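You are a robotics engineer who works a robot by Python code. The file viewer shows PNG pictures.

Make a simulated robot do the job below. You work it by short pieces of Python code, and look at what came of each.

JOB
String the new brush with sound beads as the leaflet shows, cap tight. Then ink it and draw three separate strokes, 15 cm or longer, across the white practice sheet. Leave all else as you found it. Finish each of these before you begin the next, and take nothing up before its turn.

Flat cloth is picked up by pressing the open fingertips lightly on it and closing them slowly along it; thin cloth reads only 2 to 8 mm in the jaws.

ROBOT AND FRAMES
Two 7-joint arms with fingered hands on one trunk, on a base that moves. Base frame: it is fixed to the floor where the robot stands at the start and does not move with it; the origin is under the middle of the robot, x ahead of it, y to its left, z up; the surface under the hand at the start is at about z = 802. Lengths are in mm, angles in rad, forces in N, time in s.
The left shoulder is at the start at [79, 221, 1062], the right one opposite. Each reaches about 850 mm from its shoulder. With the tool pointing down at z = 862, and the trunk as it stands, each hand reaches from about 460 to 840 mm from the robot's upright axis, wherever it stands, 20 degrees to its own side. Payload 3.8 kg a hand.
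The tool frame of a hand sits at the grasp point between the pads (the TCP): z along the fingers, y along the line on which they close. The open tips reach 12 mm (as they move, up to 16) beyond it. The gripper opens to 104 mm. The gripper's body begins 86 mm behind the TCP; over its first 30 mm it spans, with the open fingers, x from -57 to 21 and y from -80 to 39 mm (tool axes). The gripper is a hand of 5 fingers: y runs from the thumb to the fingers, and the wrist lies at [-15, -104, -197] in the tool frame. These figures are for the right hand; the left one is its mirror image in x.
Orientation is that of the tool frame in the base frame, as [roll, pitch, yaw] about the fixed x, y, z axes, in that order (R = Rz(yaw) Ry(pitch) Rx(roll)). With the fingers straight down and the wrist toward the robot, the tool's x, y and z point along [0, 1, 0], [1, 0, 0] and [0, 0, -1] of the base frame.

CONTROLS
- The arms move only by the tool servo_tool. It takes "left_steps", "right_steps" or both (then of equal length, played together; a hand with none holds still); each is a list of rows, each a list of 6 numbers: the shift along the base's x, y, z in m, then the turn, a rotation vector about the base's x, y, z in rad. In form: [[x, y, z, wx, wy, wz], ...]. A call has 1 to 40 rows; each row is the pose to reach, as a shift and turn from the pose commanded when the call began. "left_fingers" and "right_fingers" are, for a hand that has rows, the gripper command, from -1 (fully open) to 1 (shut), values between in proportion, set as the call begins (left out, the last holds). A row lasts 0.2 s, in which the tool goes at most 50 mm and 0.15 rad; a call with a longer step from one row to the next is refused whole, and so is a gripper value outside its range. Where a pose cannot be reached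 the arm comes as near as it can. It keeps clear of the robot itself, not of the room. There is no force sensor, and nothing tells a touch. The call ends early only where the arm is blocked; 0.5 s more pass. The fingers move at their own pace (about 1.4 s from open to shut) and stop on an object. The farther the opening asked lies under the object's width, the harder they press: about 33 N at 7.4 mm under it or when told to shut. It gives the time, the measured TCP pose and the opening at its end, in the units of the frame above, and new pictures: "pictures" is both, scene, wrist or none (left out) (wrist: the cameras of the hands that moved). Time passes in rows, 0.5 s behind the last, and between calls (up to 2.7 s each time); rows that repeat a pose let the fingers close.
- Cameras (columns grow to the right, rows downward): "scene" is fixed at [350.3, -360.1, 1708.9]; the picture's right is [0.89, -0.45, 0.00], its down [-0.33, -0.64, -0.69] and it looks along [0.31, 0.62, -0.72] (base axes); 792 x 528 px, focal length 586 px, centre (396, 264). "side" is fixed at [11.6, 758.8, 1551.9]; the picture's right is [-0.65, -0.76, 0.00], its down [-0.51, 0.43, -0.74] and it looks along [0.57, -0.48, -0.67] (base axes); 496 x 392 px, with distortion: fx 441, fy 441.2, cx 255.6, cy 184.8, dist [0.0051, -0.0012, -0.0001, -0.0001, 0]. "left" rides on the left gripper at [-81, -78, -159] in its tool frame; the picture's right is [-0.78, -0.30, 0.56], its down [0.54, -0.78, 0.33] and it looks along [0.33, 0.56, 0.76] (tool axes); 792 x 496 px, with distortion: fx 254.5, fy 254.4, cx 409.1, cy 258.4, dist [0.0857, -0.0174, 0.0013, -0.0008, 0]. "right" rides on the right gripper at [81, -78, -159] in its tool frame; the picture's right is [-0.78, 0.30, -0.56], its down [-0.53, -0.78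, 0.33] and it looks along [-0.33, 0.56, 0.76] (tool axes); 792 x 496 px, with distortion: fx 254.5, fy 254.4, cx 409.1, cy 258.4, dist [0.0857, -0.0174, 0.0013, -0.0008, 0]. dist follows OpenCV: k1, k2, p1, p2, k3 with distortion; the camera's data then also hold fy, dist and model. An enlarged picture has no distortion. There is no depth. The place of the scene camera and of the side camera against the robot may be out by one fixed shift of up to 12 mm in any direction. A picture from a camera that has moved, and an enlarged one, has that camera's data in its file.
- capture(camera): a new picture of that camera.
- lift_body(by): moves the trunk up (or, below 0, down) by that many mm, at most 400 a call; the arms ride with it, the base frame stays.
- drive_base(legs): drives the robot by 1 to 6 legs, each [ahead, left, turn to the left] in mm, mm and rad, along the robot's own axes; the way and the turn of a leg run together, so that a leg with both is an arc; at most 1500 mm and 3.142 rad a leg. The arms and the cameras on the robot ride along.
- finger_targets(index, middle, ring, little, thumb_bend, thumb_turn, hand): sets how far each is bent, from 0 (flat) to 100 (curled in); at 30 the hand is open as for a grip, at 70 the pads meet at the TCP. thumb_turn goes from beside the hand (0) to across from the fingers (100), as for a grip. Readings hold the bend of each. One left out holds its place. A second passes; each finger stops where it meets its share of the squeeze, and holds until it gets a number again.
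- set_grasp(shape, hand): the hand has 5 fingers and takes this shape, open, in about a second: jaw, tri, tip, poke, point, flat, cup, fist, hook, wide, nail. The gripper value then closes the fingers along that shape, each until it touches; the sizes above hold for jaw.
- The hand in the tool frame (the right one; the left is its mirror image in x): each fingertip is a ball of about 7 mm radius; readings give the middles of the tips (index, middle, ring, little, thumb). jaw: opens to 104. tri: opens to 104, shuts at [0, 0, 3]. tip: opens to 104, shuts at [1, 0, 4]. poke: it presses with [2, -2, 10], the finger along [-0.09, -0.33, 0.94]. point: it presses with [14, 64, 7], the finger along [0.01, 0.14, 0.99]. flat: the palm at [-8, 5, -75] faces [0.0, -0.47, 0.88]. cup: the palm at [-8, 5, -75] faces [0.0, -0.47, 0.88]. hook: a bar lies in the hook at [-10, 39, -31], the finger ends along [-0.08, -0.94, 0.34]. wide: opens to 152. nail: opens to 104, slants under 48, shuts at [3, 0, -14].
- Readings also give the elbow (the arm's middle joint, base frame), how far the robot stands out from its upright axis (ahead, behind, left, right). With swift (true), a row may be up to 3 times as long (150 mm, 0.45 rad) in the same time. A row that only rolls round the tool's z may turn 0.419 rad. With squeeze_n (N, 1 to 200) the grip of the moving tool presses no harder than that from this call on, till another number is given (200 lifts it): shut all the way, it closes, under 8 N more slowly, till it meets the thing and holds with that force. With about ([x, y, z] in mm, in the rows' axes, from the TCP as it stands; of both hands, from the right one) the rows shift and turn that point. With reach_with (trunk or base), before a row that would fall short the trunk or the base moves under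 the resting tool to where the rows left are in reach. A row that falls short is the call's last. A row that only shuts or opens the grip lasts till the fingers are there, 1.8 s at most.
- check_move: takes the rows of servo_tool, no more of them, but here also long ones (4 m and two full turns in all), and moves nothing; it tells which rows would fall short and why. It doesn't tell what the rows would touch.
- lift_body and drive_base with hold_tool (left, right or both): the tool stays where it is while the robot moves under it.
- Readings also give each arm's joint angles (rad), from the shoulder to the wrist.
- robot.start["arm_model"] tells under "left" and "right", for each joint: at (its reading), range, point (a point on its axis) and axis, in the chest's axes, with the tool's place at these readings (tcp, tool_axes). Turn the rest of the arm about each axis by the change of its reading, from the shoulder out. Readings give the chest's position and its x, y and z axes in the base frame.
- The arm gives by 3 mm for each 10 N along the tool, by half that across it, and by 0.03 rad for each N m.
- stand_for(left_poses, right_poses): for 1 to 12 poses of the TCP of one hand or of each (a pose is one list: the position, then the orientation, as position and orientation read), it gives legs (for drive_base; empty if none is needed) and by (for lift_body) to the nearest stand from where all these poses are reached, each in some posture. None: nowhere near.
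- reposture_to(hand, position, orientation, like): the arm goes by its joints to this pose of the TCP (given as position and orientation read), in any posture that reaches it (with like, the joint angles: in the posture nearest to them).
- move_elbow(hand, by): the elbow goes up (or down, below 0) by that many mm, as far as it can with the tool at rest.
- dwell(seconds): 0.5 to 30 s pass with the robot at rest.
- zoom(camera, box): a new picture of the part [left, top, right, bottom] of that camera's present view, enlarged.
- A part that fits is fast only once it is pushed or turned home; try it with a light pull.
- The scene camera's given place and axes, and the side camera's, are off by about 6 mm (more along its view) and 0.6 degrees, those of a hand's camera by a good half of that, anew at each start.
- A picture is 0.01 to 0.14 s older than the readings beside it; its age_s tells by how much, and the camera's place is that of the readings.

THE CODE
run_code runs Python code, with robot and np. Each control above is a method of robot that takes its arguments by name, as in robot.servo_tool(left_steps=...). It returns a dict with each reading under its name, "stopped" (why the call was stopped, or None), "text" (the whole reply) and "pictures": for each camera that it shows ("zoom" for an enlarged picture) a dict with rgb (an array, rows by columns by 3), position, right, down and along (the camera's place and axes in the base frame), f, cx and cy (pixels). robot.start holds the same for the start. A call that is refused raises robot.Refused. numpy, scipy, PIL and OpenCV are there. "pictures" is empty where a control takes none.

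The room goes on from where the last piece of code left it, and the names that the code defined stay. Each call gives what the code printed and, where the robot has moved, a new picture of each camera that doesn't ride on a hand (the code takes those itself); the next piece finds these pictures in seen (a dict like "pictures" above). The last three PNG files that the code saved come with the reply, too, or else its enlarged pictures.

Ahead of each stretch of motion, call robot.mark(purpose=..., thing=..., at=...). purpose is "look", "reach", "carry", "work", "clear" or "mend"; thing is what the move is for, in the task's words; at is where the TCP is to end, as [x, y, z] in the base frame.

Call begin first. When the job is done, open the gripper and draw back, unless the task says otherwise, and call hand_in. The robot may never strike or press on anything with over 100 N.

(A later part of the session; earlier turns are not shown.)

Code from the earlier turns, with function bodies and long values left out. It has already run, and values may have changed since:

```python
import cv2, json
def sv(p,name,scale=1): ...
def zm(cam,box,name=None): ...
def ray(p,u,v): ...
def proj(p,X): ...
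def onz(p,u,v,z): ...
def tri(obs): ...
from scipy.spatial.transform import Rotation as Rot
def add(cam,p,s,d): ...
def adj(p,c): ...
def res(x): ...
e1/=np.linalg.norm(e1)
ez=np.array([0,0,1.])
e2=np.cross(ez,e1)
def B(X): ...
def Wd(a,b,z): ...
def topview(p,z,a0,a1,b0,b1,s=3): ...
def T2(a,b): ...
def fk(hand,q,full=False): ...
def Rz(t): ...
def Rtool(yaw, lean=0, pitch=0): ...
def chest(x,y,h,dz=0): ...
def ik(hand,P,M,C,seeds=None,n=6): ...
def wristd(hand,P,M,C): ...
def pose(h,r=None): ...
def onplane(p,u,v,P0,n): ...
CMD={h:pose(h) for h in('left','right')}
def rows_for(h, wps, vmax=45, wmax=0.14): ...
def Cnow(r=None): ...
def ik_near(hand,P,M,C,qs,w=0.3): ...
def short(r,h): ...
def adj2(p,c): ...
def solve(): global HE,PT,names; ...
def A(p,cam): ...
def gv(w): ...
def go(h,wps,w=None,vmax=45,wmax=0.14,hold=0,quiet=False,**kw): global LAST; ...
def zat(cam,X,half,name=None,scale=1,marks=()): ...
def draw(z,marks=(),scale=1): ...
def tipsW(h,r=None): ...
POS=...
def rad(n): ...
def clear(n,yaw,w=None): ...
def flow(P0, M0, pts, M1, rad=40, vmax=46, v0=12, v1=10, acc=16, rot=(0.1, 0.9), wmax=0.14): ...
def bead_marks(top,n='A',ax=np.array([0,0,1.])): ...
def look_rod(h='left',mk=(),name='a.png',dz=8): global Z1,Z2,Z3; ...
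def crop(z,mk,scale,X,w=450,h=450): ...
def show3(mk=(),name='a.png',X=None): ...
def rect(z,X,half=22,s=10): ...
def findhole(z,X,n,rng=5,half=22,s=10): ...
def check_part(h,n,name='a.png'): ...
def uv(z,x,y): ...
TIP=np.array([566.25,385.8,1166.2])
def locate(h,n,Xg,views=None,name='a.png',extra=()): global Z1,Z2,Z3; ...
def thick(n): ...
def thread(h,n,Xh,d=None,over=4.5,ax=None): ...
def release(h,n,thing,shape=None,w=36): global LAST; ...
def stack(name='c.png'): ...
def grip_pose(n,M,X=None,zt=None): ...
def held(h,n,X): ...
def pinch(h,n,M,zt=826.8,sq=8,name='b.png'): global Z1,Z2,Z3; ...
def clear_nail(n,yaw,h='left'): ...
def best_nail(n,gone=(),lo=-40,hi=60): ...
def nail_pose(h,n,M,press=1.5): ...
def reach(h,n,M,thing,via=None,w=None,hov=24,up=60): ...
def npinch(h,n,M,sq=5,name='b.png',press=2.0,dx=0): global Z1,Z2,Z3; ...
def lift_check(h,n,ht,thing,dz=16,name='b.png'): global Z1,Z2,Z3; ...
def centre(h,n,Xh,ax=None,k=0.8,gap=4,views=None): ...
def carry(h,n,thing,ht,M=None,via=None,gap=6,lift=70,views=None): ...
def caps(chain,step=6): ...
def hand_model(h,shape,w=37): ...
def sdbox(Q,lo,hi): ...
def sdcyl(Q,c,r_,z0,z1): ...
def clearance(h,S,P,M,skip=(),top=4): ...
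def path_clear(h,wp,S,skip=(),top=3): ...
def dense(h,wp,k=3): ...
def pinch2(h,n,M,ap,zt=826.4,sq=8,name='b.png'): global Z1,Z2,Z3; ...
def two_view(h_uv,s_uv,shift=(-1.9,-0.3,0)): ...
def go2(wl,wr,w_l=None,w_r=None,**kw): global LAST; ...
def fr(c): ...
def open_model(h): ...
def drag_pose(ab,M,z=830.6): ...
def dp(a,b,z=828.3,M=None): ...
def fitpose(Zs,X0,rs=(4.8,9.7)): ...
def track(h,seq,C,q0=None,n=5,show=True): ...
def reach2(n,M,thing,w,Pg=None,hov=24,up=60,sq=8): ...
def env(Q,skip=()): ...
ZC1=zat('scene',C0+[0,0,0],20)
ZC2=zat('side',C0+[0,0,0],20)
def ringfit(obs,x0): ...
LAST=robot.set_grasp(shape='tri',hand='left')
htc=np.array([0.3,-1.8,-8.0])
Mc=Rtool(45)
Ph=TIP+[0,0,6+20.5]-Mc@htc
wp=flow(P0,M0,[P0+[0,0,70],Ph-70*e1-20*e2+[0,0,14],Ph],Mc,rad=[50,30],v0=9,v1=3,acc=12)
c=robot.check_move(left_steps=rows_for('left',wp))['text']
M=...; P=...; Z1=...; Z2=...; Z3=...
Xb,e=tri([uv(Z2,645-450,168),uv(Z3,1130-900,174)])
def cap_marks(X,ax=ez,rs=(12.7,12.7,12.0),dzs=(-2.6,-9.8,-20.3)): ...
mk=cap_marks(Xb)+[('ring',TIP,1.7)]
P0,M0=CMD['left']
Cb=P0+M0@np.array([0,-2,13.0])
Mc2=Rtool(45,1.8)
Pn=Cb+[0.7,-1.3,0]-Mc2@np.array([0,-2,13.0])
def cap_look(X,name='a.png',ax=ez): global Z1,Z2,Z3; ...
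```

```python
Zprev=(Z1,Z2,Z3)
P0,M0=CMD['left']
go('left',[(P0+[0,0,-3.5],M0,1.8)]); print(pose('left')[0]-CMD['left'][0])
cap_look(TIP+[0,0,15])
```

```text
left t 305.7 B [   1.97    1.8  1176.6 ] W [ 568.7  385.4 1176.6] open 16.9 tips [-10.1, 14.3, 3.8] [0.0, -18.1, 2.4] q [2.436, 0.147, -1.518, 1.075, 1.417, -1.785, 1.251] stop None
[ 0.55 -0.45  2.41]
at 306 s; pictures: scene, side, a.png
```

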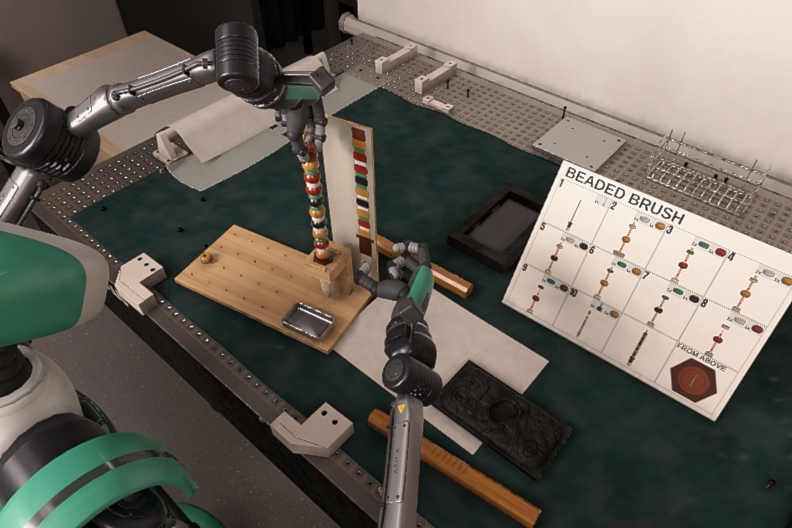

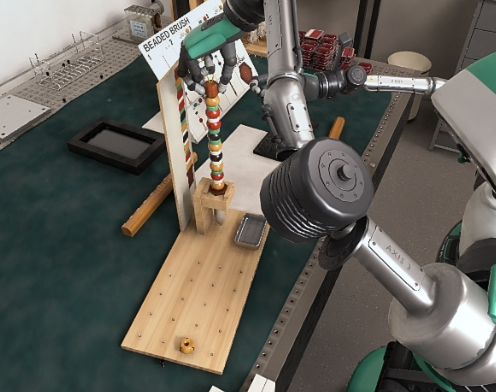

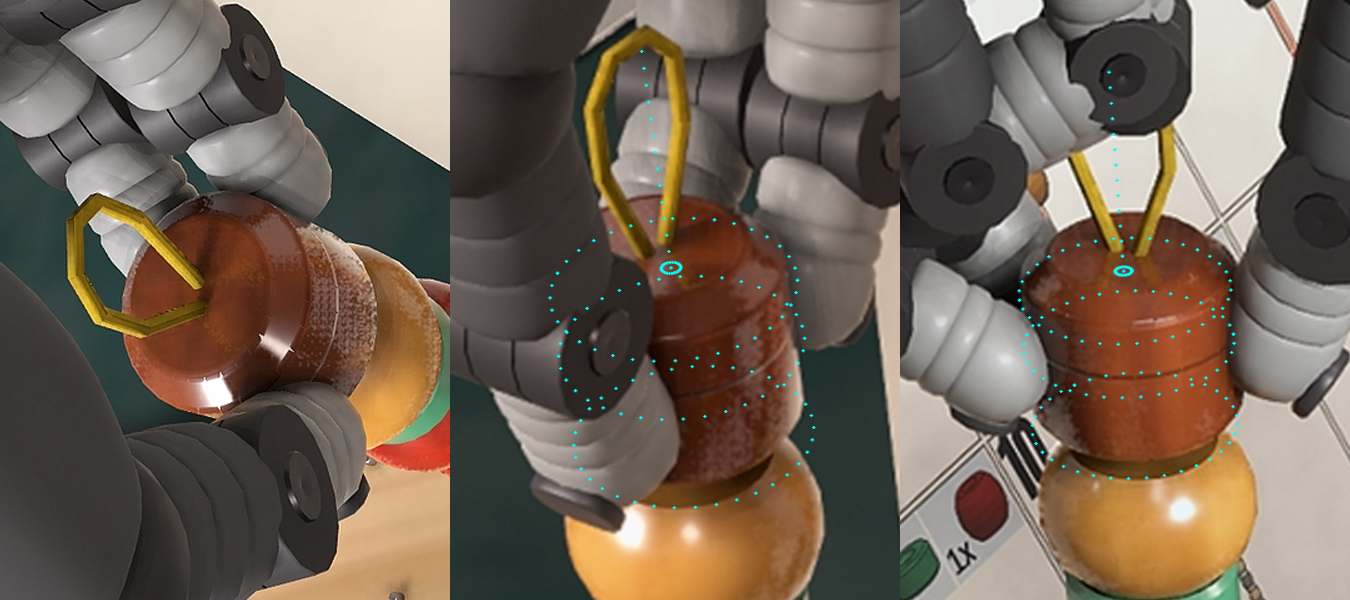

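```python
CT=np.array([0.8,-1.0,3.0])
def turn_wps(deg,dz=0,P0=None,M0=None,step=7.8):
    if P0 is None: P0,M0=CMD['left']
    Cc=P0+M0@CT; n=int(np.ceil(abs(deg)/step))+1; w_=np.ones(n); w_[0]=w_[-1]=0.5; f=np.cumsum(w_)/w_.sum(); out=[]
    for t in f:
        M_=Rz(deg*t)@M0; out.append((Cc+[0,0,dz*t]-M_@CT,M_,50))
    return out
wp=turn_wps(-105,-0.3); c=robot.check_move(left_steps=rows_for('left',wp))['text']; print(c[:100])
if c.startswith('every'):
    robot.mark(purpose='work',thing='cap',at=[float(x) for x in wp[-1][0]])
    go('left',wp); print(pose('left')[0]-CMD['left'][0],LAST['left_fingertips'],Rot.from_matrix(pose('left')[1]@CMD['left'][1].T).as_rotvec()*57.3)
    cap_look(TIP+[0,0,17]); zat('scene',Wd(0,0,945),25,'b.png');
```

```text
every row is in reach
left fingertips at the last pose, as now bent (base frame): [[566.0, 367.0, 11
left t 309.1 B [   2.3    -1.95 1176.5 ] W [ 565.8  383.  1176.5] open 17.7 tips [-7.9, 14.2, 4.2] [0.0, -18.1, 2.4] q [2.215, 0.091, -1.089, 0.562, 1.88, -1.751, -0.709] stop None
[-1.03 -1.42  2.61] [[-7.9, 14.2, 4.2], [8.7, 16.5, 4.3], [25.2, -4.3, -66.3], [36.4, -5.3, -71.2], [0.0, -18.1, 2.4]] [ 0.01 -0.09  0.14]
at 309 s; pictures: scene, side, a.png, b.png
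```

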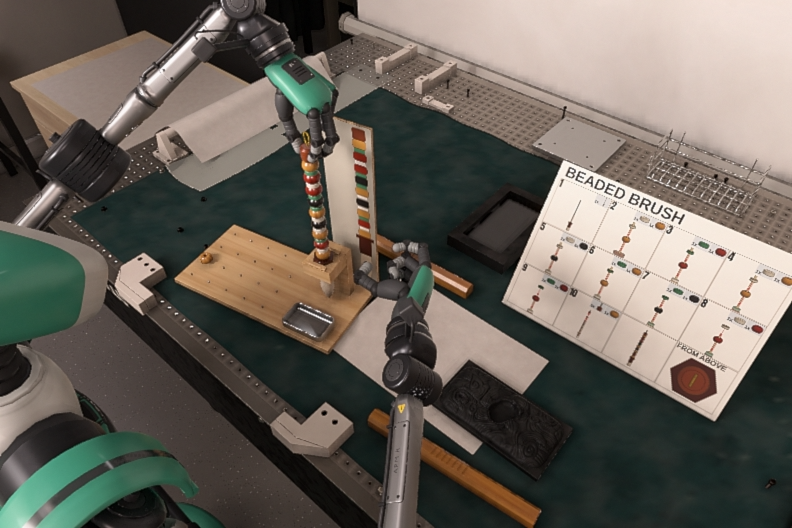

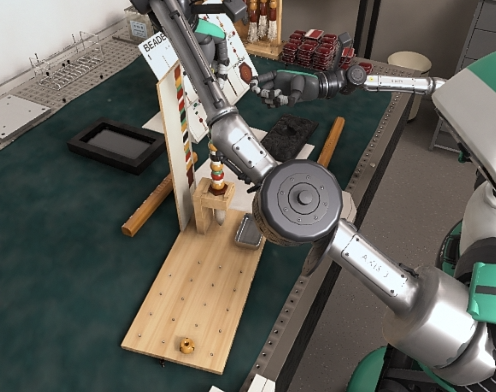

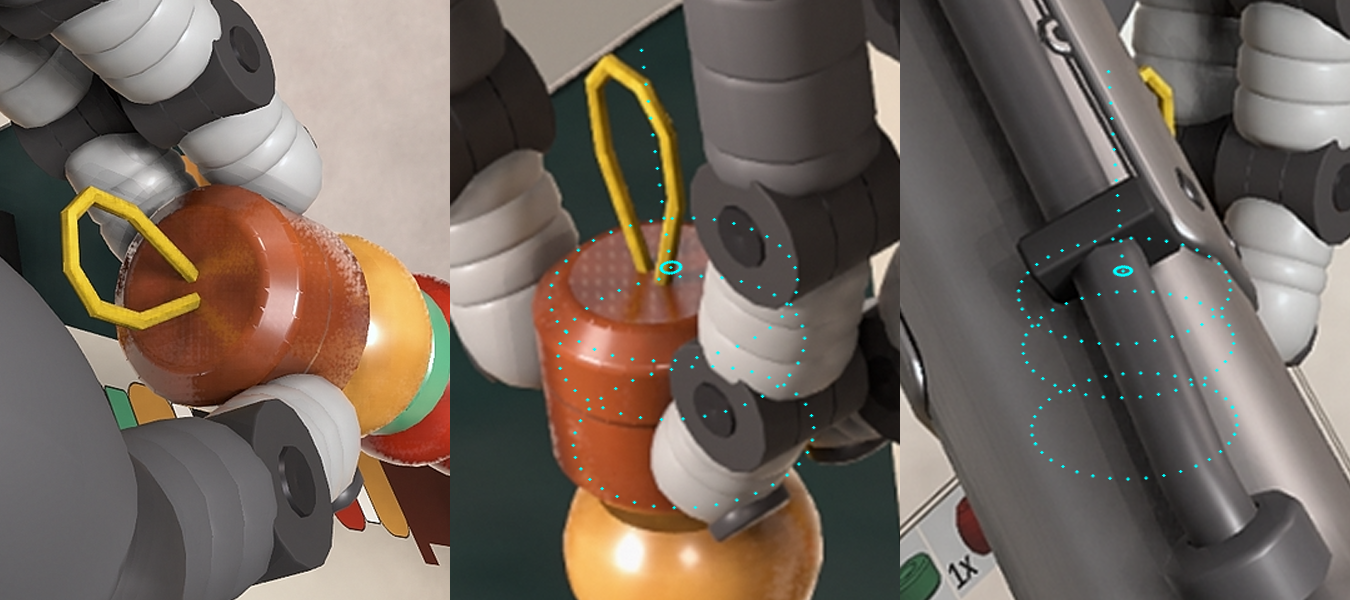

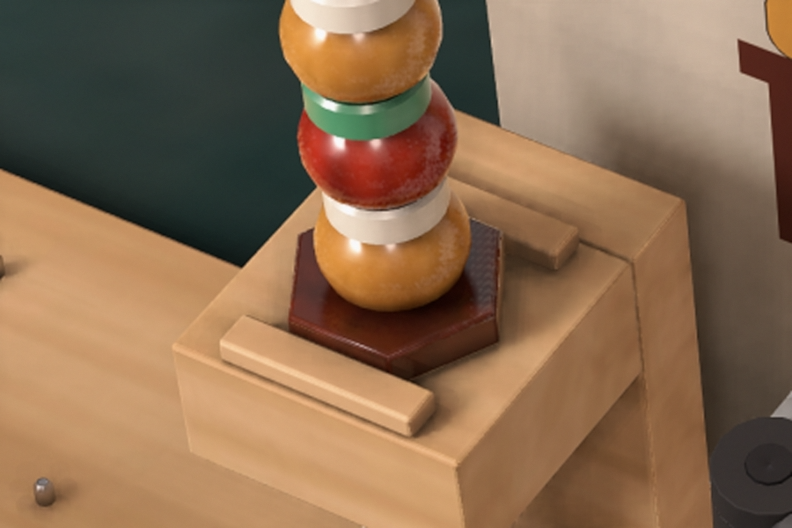

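```python
AX=np.array([567.3,385.0])
def cap_pose(yaw,z): M_=Rtool(yaw); return (np.r_[AX,z]-M_@np.r_[CT[:2],0],M_)
def sweep(y0,y1,z0,z1,step=7.9):
    n=int(np.ceil(abs(y1-y0)/step))+1; w_=np.ones(n); w_[0]=w_[-1]=0.5; f=np.cumsum(w_)/w_.sum()
    return [(*cap_pose(y0+(y1-y0)*t,z0+(z1-z0)*t),50) for t in f]
wp=[CMD['left']]+sweep(-60,76,1175.5,1175.5)
c=robot.check_move(left_steps=rows_for('left',wp))['text']; print(c[:100])
if c.startswith('every'):
    robot.mark(purpose='reach',thing='cap',at=[float(x) for x in wp[-1][0]])
    go('left',wp,w=50); print(pose('left')[0]-CMD['left'][0],LAST['left_fingertips'])
    cap_look(TIP+[0,0,17])
```

```text
every row is in reach
left fingertips at the last pose, as now bent (base frame): [[579.0, 397.0, 11
left t 314.8 B [   0.55    1.32 1175.1 ] W [ 567.5  386.3 1175.1] open 49.6 tips [-7.6, 31.9, 4.1] [-0.4, -34.9, 2.9] q [2.487, -0.169, -1.717, 0.611, 1.475, -2.007, 1.499] stop None
[-0.82  0.52 -0.4 ] [[-7.6, 31.9, 4.1], [9.1, 32.0, 3.9], [25.1, -7.1, -56.4], [35.9, -9.3, -62.4], [-0.4, -34.9, 2.9]]
at 315 s; pictures: scene, side, a.png
```

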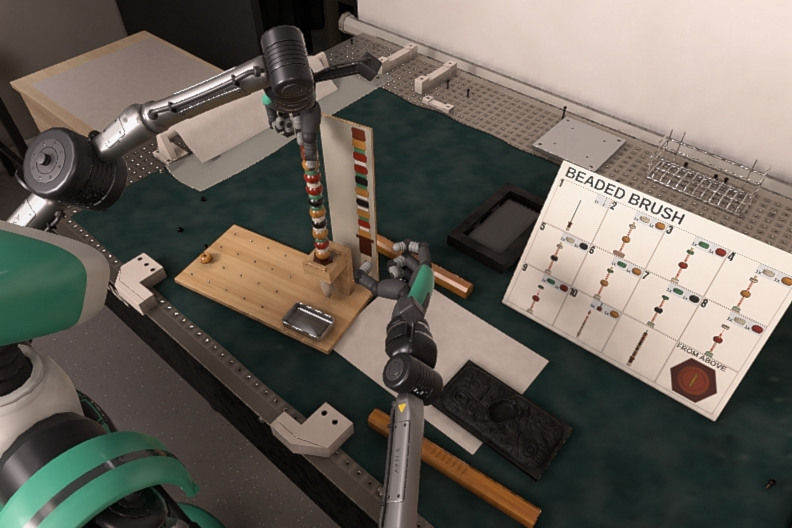

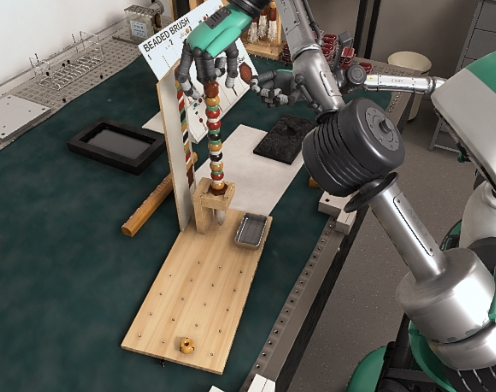

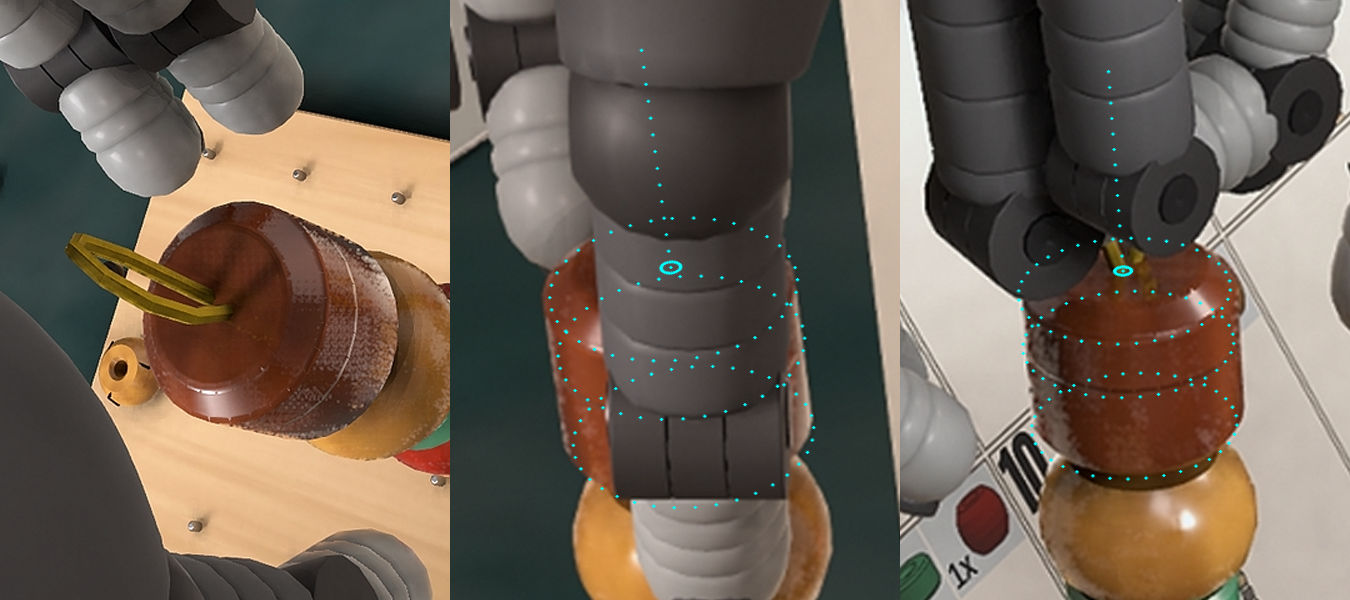

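```python
def loop_angle(z,X):
    # heading of the loop's plane, from the yellow pixels of one picture
    hsv=cv2.cvtColor(z['rgb'],cv2.COLOR_RGB2HSV); m=((hsv[...,0]>=21)&(hsv[...,0]<=32)&(hsv[...,1]>170)&(hsv[...,2]>45)).astype(np.float32)
    m=cv2.GaussianBlur(m,(0,0),3); a=A(z,z['cam'])
    pr=np.array([(1.2,0),(6.3,11),(7.0,19),(3.2,25.5),(-3.2,25.5),(-7.0,19),(-6.3,11),(-1.2,0)]); pr=np.vstack([np.linspace(p,q,6) for p,q in zip(pr[:-1],pr[1:])])
    best=[]
    for th in range(0,180,2):
        L=np.c_[pr[:,0]*np.cos(np.radians(th)),pr[:,0]*np.sin(np.radians(th)),pr[:,1]]; q=proj(a,X+L); s=0
        for du in range(-24,25,3):
            for dv in range(-24,25,3):
                qq=(q+[du,dv]).astype(np.float32)[None]; s=max(s,cv2.remap(m,qq[...,0],qq[...,1],cv2.INTER_LINEAR).mean())
        best.append((round(float(s),2),th))
    return sorted(best)[::-1][:3]
print('loop',loop_angle(Z1,TIP+[0,0,17]))
wp=[CMD['left']]+sweep(76,-62,1175.3,1173.8)
c=robot.check_move(left_steps=rows_for('left',wp))['text']; print(c[:100])
if c.startswith('every'):
    robot.mark(purpose='work',thing='cap',at=[float(x) for x in wp[-1][0]])
    go('left',wp,w=0,squeeze_n=22); print(pose('left')[0]-CMD['left'][0],LAST['left_fingertips'],Rot.from_matrix(pose('left')[1]@CMD['left'][1].T).as_rotvec()*57.3)
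    cap_look(TIP+[0,0,16]); zat('scene',Wd(0,0,945),25,'b.png'); print('loop',loop_angle(Z1,TIP+[0,0,16]))
```

```text
loop [(0.84, 108), (0.83, 106), (0.82, 110)]
every row is in reach
left fingertips at the last pose, as now bent (base frame): [[575.0, 351.0, 11
left t 320.5 B [   2.71   -2.23 1174.9 ] W [ 565.8  382.5 1174.9] open 14.5 tips [-9.3, 14.2, 5.3] [2.0, -17.9, 2.8] q [2.22, 0.105, -1.124, 0.59, 1.918, -1.737, -0.744] stop None
[-1.26 -1.24  1.1 ] [[-9.3, 14.2, 5.3], [9.6, 13.7, 4.5], [24.5, -3.6, -65.1], [37.0, -5.0, -70.7], [2.0, -17.9, 2.8]] [-0.19  0.16 -0.21]
loop [(0.86, 150), (0.86, 148), (0.84, 152)]
at 321 s; pictures: scene, side, a.png, b.png
```

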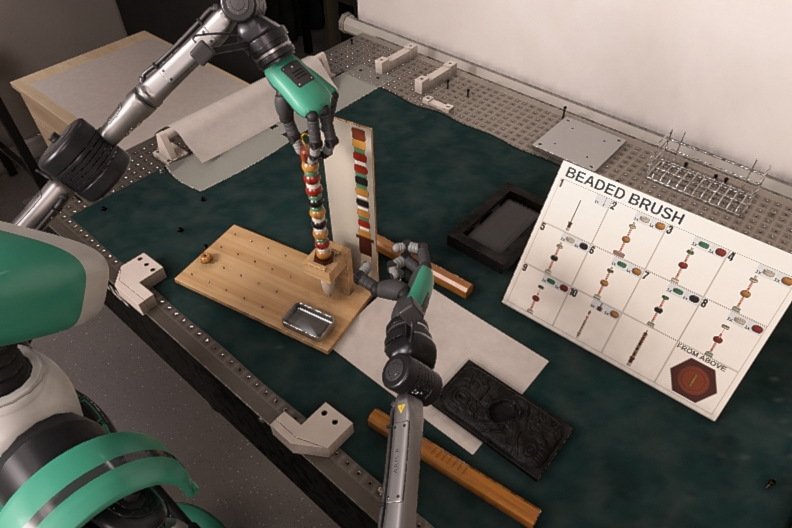

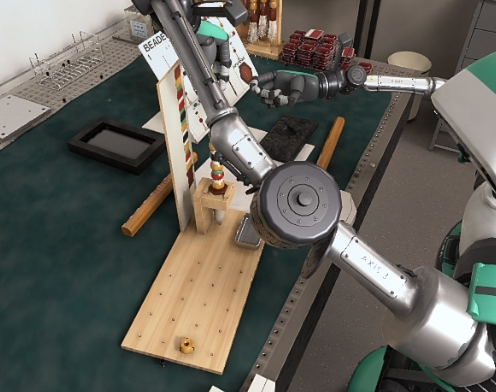

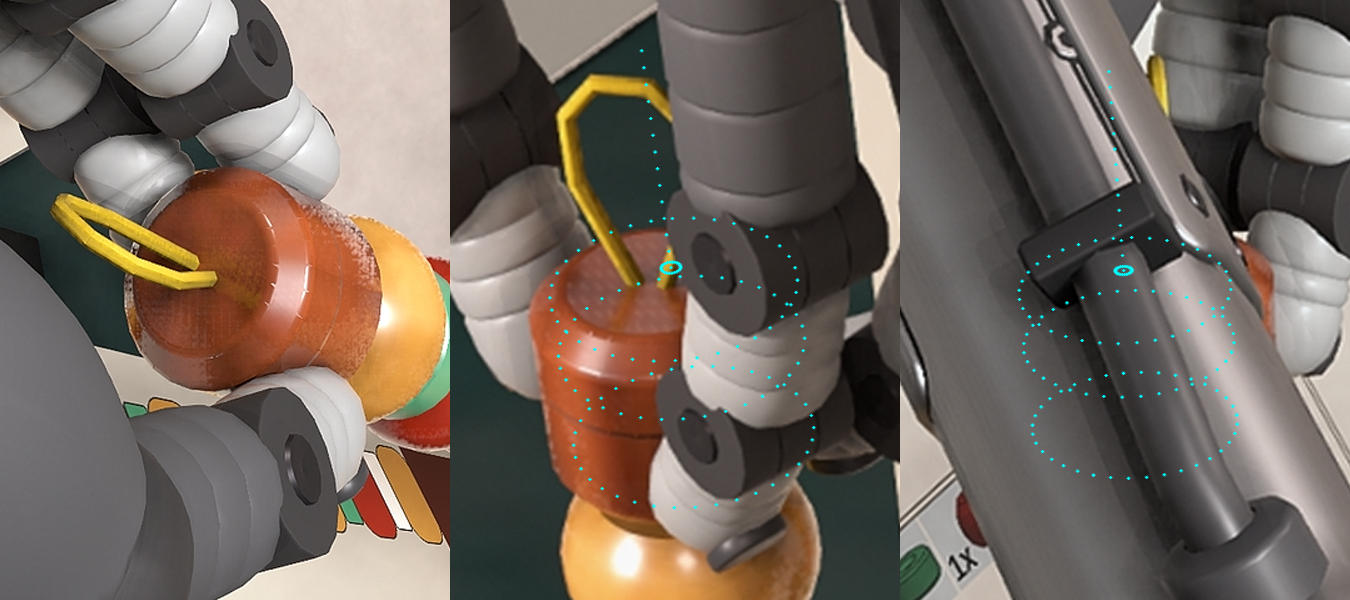

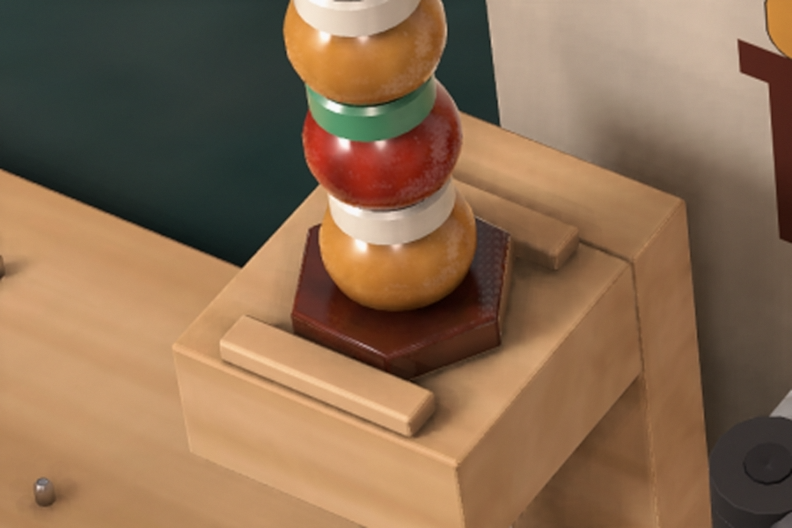

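```python
AX=np.array([567.6,385.3])
wp=[CMD['left']]+sweep(-62,76,1174.0,1174.0)
robot.mark(purpose='reach',thing='cap',at=[float(x) for x in wp[-1][0]])
go('left',wp,w=44); print(pose('left')[0]-CMD['left'][0],LAST['left_fingertips'])
cap_look(TIP+[0,0,16]); print('loop',loop_angle(Z1,TIP+[0,0,16]))
ZH=zat('side',Wd(0,0,945),20,'b.png');
```

```text
left t 326.0 B [   0.97    2.12 1173.  ] W [ 568.4  386.4 1173. ] open 44.4 tips [-8.9, 29.2, 3.1] [0.5, -29.5, 3.2] q [2.473, -0.157, -1.688, 0.63, 1.442, -2.011, 1.51] stop None
[-0.22  0.32 -1.  ] [[-8.9, 29.2, 3.1], [8.3, 29.7, 3.7], [25.9, -5.8, -55.9], [36.3, -9.0, -62.2], [0.5, -29.5, 3.2]]
loop [(0.87, 142), (0.86, 144), (0.85, 140)]
at 326 s; pictures: scene, side, a.png, b.png
```

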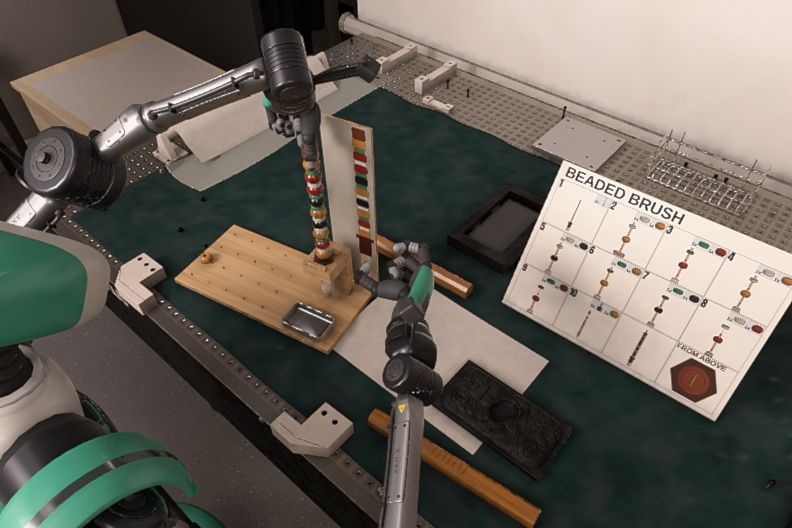

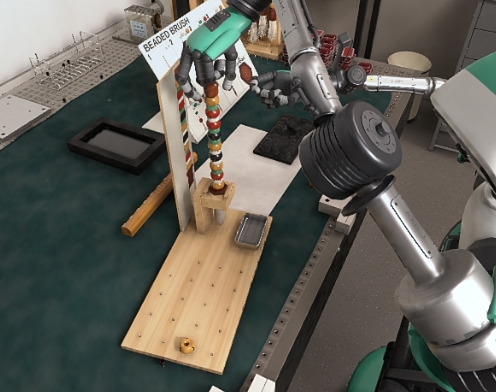

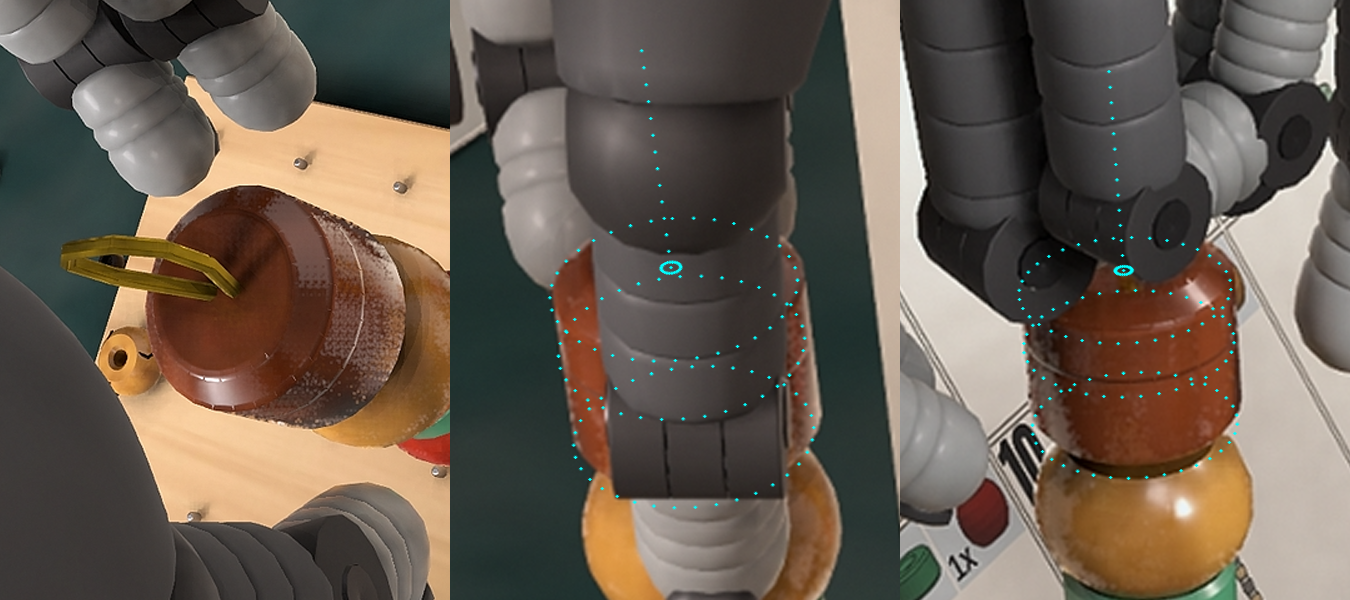

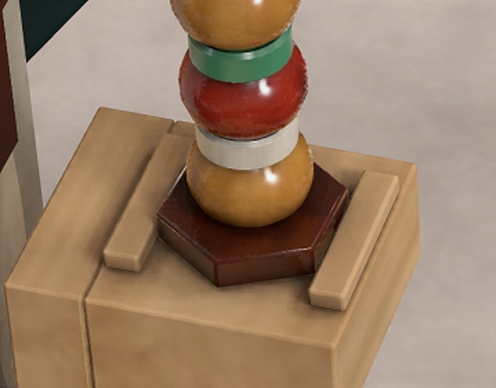

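```python
wp=[CMD['left']]+sweep(76,-62,1174.0,1173.2)
robot.mark(purpose='work',thing='cap',at=[float(x) for x in wp[-1][0]])
go('left',wp,w=0,squeeze_n=22); print(pose('left')[0]-CMD['left'][0],LAST['left_fingertips'],Rot.from_matrix(pose('left')[1]@CMD['left'][1].T).as_rotvec()*57.3)
cap_look(TIP+[0,0,16]); zat('scene',Wd(0,0,945),25,'b.png'); print('loop',loop_angle(Z1,TIP+[0,0,16]))
```

```text
left t 331.3 B [   2.34   -1.01 1173.3 ] W [ 566.6  383.5 1173.3] open 17.5 tips [-8.1, 16.2, 3.8] [1.0, -16.8, 2.9] q [2.225, 0.108, -1.143, 0.592, 1.934, -1.73, -0.744] stop None
[-0.76 -0.54  0.1 ] [[-8.1, 16.2, 3.8], [9.3, 14.1, 4.2], [25.2, -4.4, -66.0], [38.0, -6.2, -71.3], [1.0, -16.8, 2.9]] [-0.05  0.17  0.07]
loop [(0.84, 10), (0.84, 8), (0.81, 6)]
at 331 s; pictures: scene, side, a.png, b.png
```

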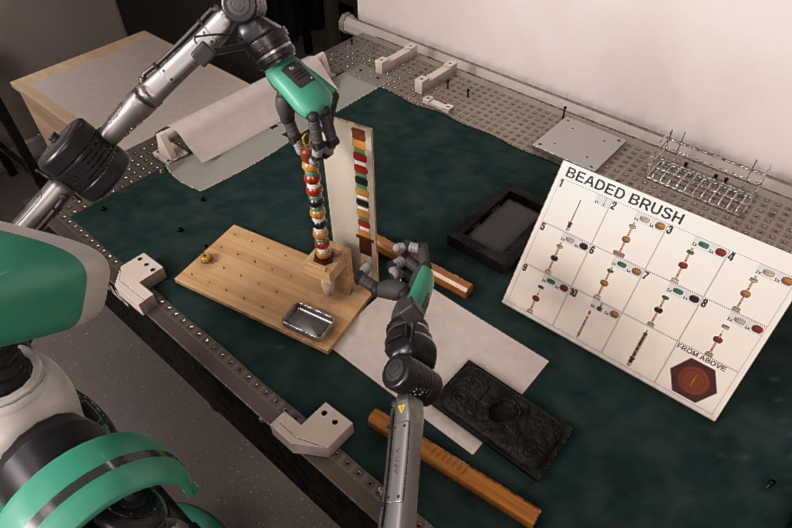

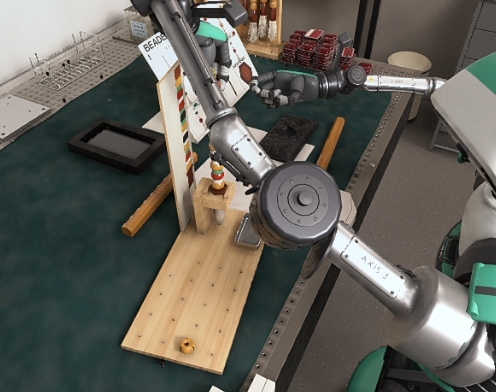

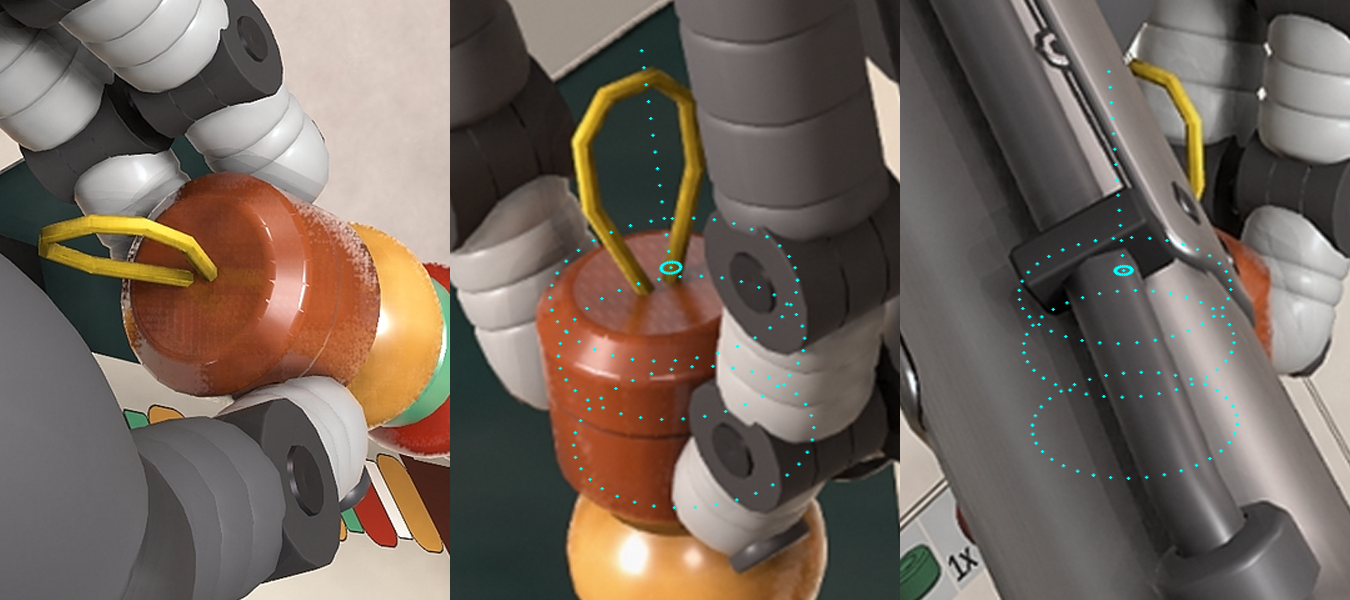

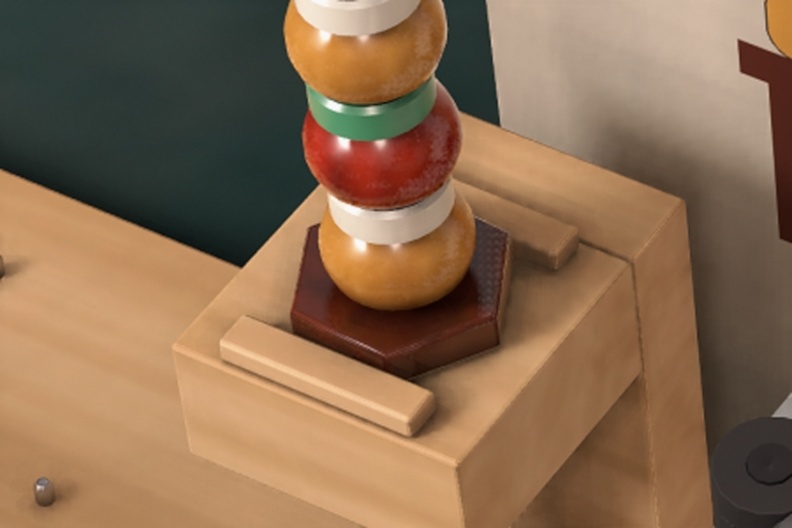

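```python
AX=np.array([567.9,385.6])
def back(z):
    wp=[CMD['left']]+sweep(-62,76,z,z)
    robot.mark(purpose='reach',thing='cap',at=[float(x) for x in wp[-1][0]])
    go('left',wp,w=44); cap_look(TIP+[0,0,16]); print('loop',loop_angle(Z1,TIP+[0,0,16]))
def screw(z,sq=22,to=-62):
    wp=[CMD['left']]+sweep(76,to,z,z-0.7)
    robot.mark(purpose='work',thing='cap',at=[float(x) for x in wp[-1][0]])
    go('left',wp,w=0,squeeze_n=sq); print(pose('left')[0]-CMD['left'][0],LAST['left_fingertips'],Rot.from_matrix(pose('left')[1]@CMD['left'][1].T).as_rotvec()*57.3)
    cap_look(TIP+[0,0,16],'b.png'); zat('scene',Wd(0,0,945),25,'c.png'); print('loop',loop_angle(Z1,TIP+[0,0,16]))
back(1173.4)
```

```text
left t 336.9 B [   1.97    2.16 1171.  ] W [ 569.   385.6 1171. ] open 43.7 tips [-8.9, 28.2, 4.9] [-0.5, -28.7, 3.2] q [2.478, -0.166, -1.719, 0.618, 1.477, -2.005, 1.503] stop None
loop [(0.79, 8), (0.79, 6), (0.79, 4)]
at 337 s; pictures: scene, side, a.png
```

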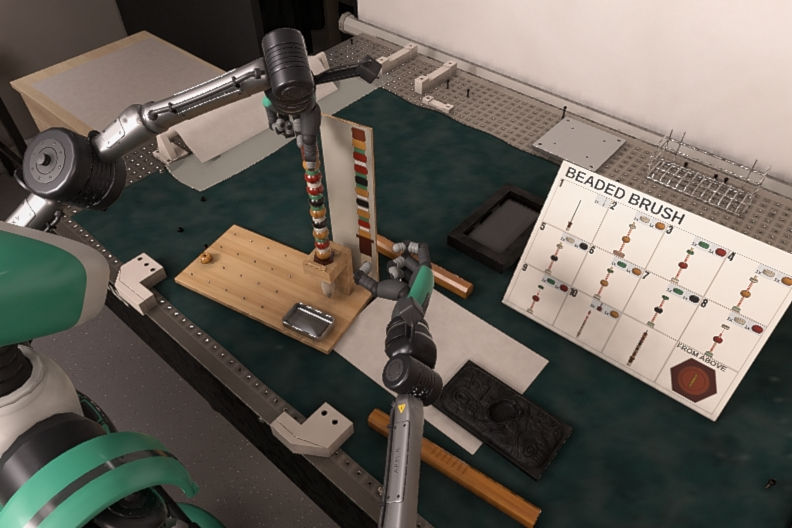

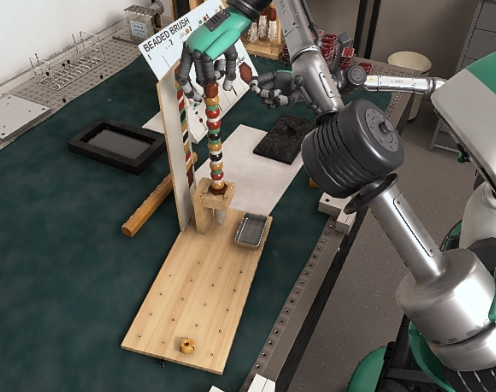

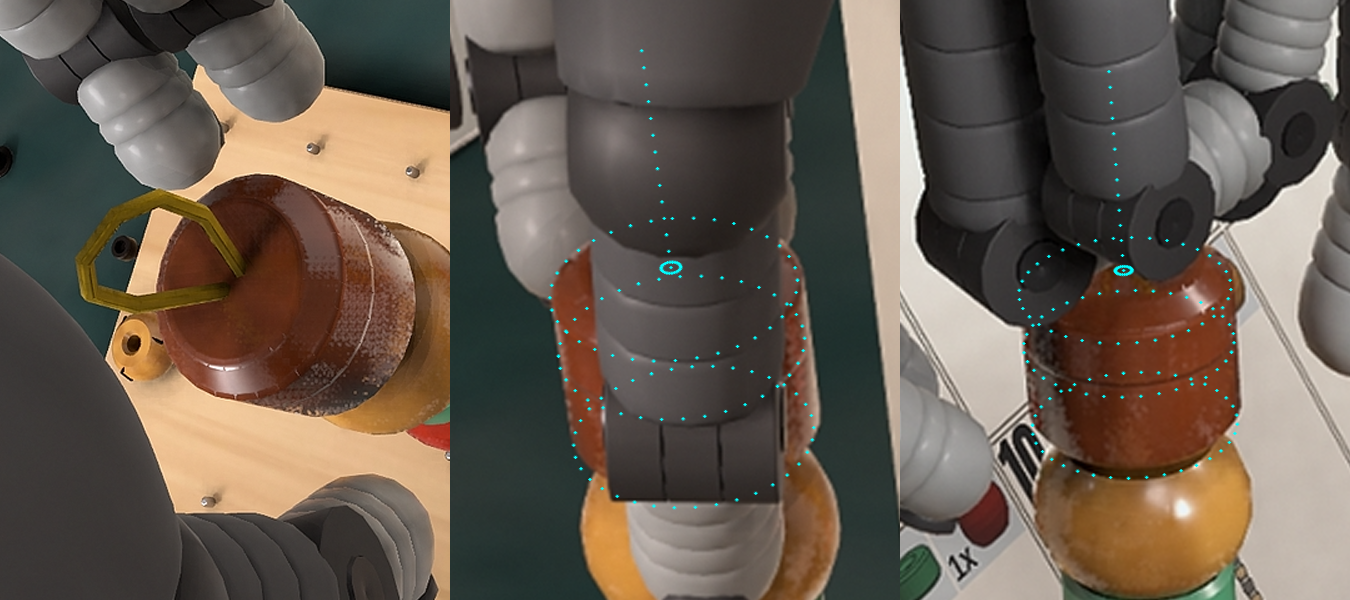

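```python
screw(1173.4)
```

```text
left t 342.2 B [   3.45    0.78 1171.6 ] W [ 568.7  383.6 1171.6] open 16.0 tips [-9.1, 16.1, 3.7] [0.3, -16.9, 3.6] q [2.246, 0.101, -1.18, 0.564, 1.97, -1.728, -0.759] stop None
[ 1.04 -0.74 -1.1 ] [[-9.1, 16.1, 3.7], [8.8, 14.3, 4.9], [25.2, -5.0, -64.6], [36.6, -5.0, -71.6], [0.3, -16.9, 3.6]] [-0.14  0.19  0.02]
loop [(0.74, 48), (0.73, 52), (0.73, 50)]
at 342 s; pictures: scene, side, b.png, c.png
```

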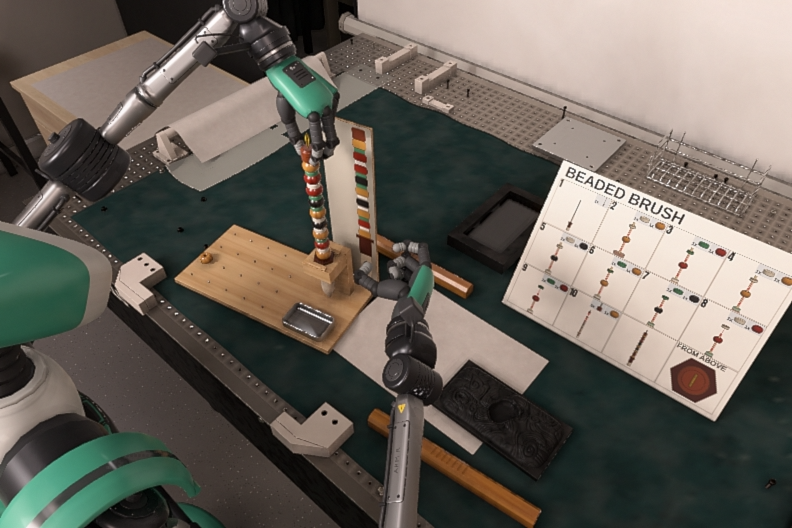

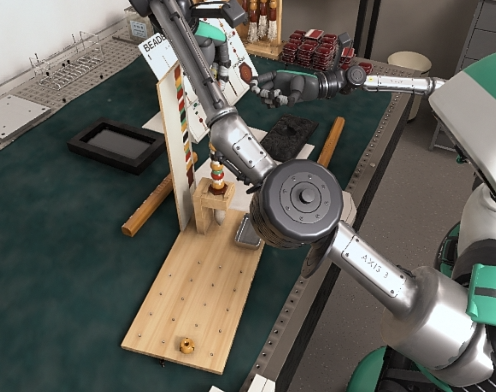

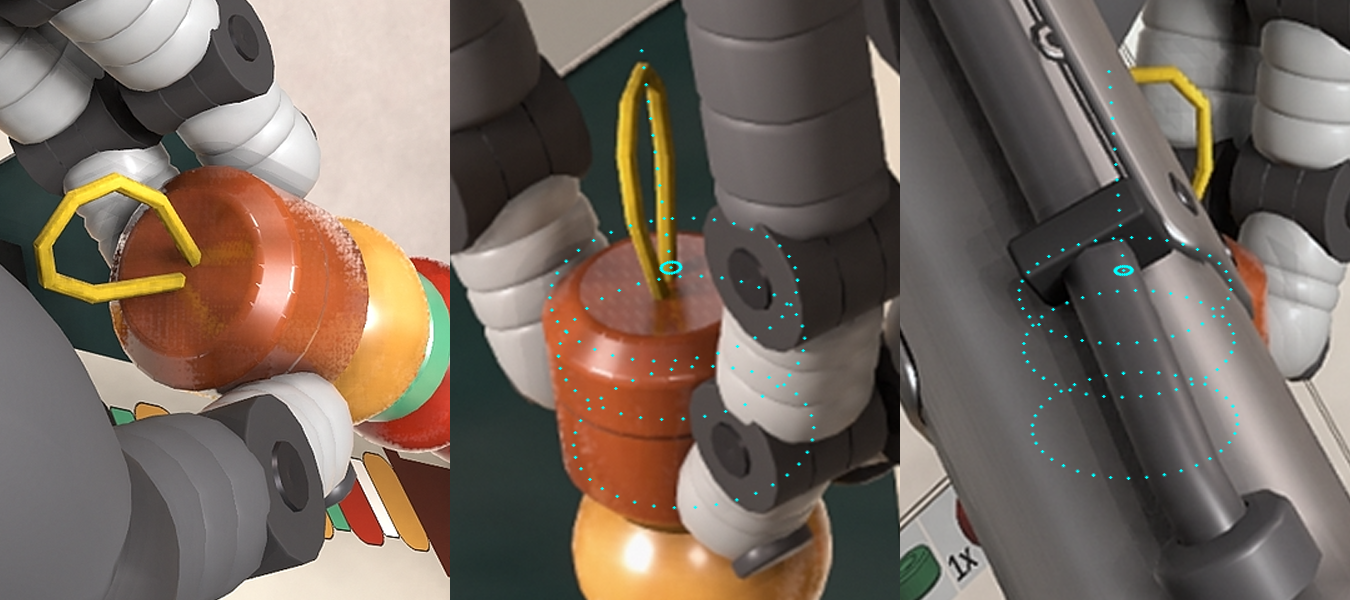

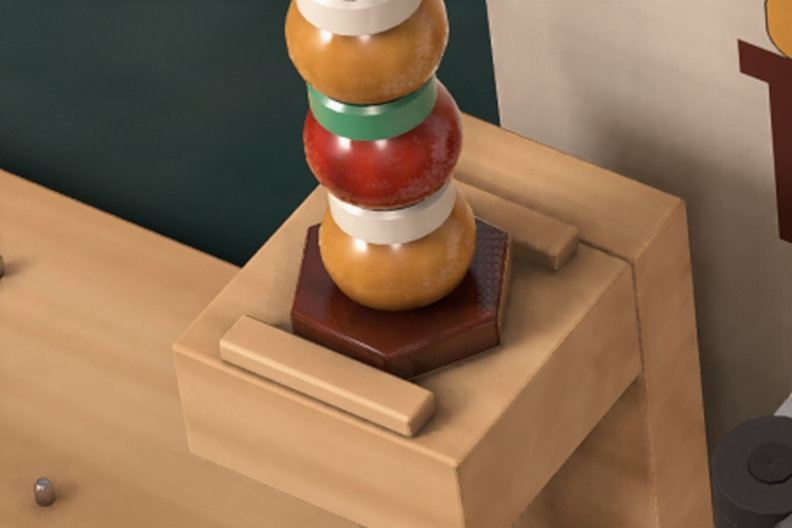

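```python
back(1173.0); screw(1173.0)
```

```text
left t 347.8 B [   1.11    1.79 1173.  ] W [ 568.2  386.1 1173. ] open 42.1 tips [-7.6, 29.2, 3.9] [0.1, -29.5, 2.9] q [2.477, -0.157, -1.698, 0.635, 1.456, -2.009, 1.515] stop None
loop [(0.8, 64), (0.8, 62), (0.8, 60)]
left t 353.4 B [   2.2     0.91 1172.4 ] W [ 568.1  384.7 1172.4] open 15.3 tips [-7.9, 15.2, 3.3] [-0.3, -17.3, 3.0] q [2.234, 0.11, -1.178, 0.583, 1.967, -1.721, -0.756] stop None
[0.44 0.36 0.1 ] [[-7.9, 15.2, 3.3], [9.7, 13.9, 2.6], [25.4, -5.1, -66.7], [37.0, -5.5, -70.6], [-0.3, -17.3, 3.0]] [-0.16 -0.02 -0.04]
loop [(0.81, 108), (0.8, 110), (0.8, 106)]
at 353 s; pictures: scene, side, a.png, b.png, c.png
```

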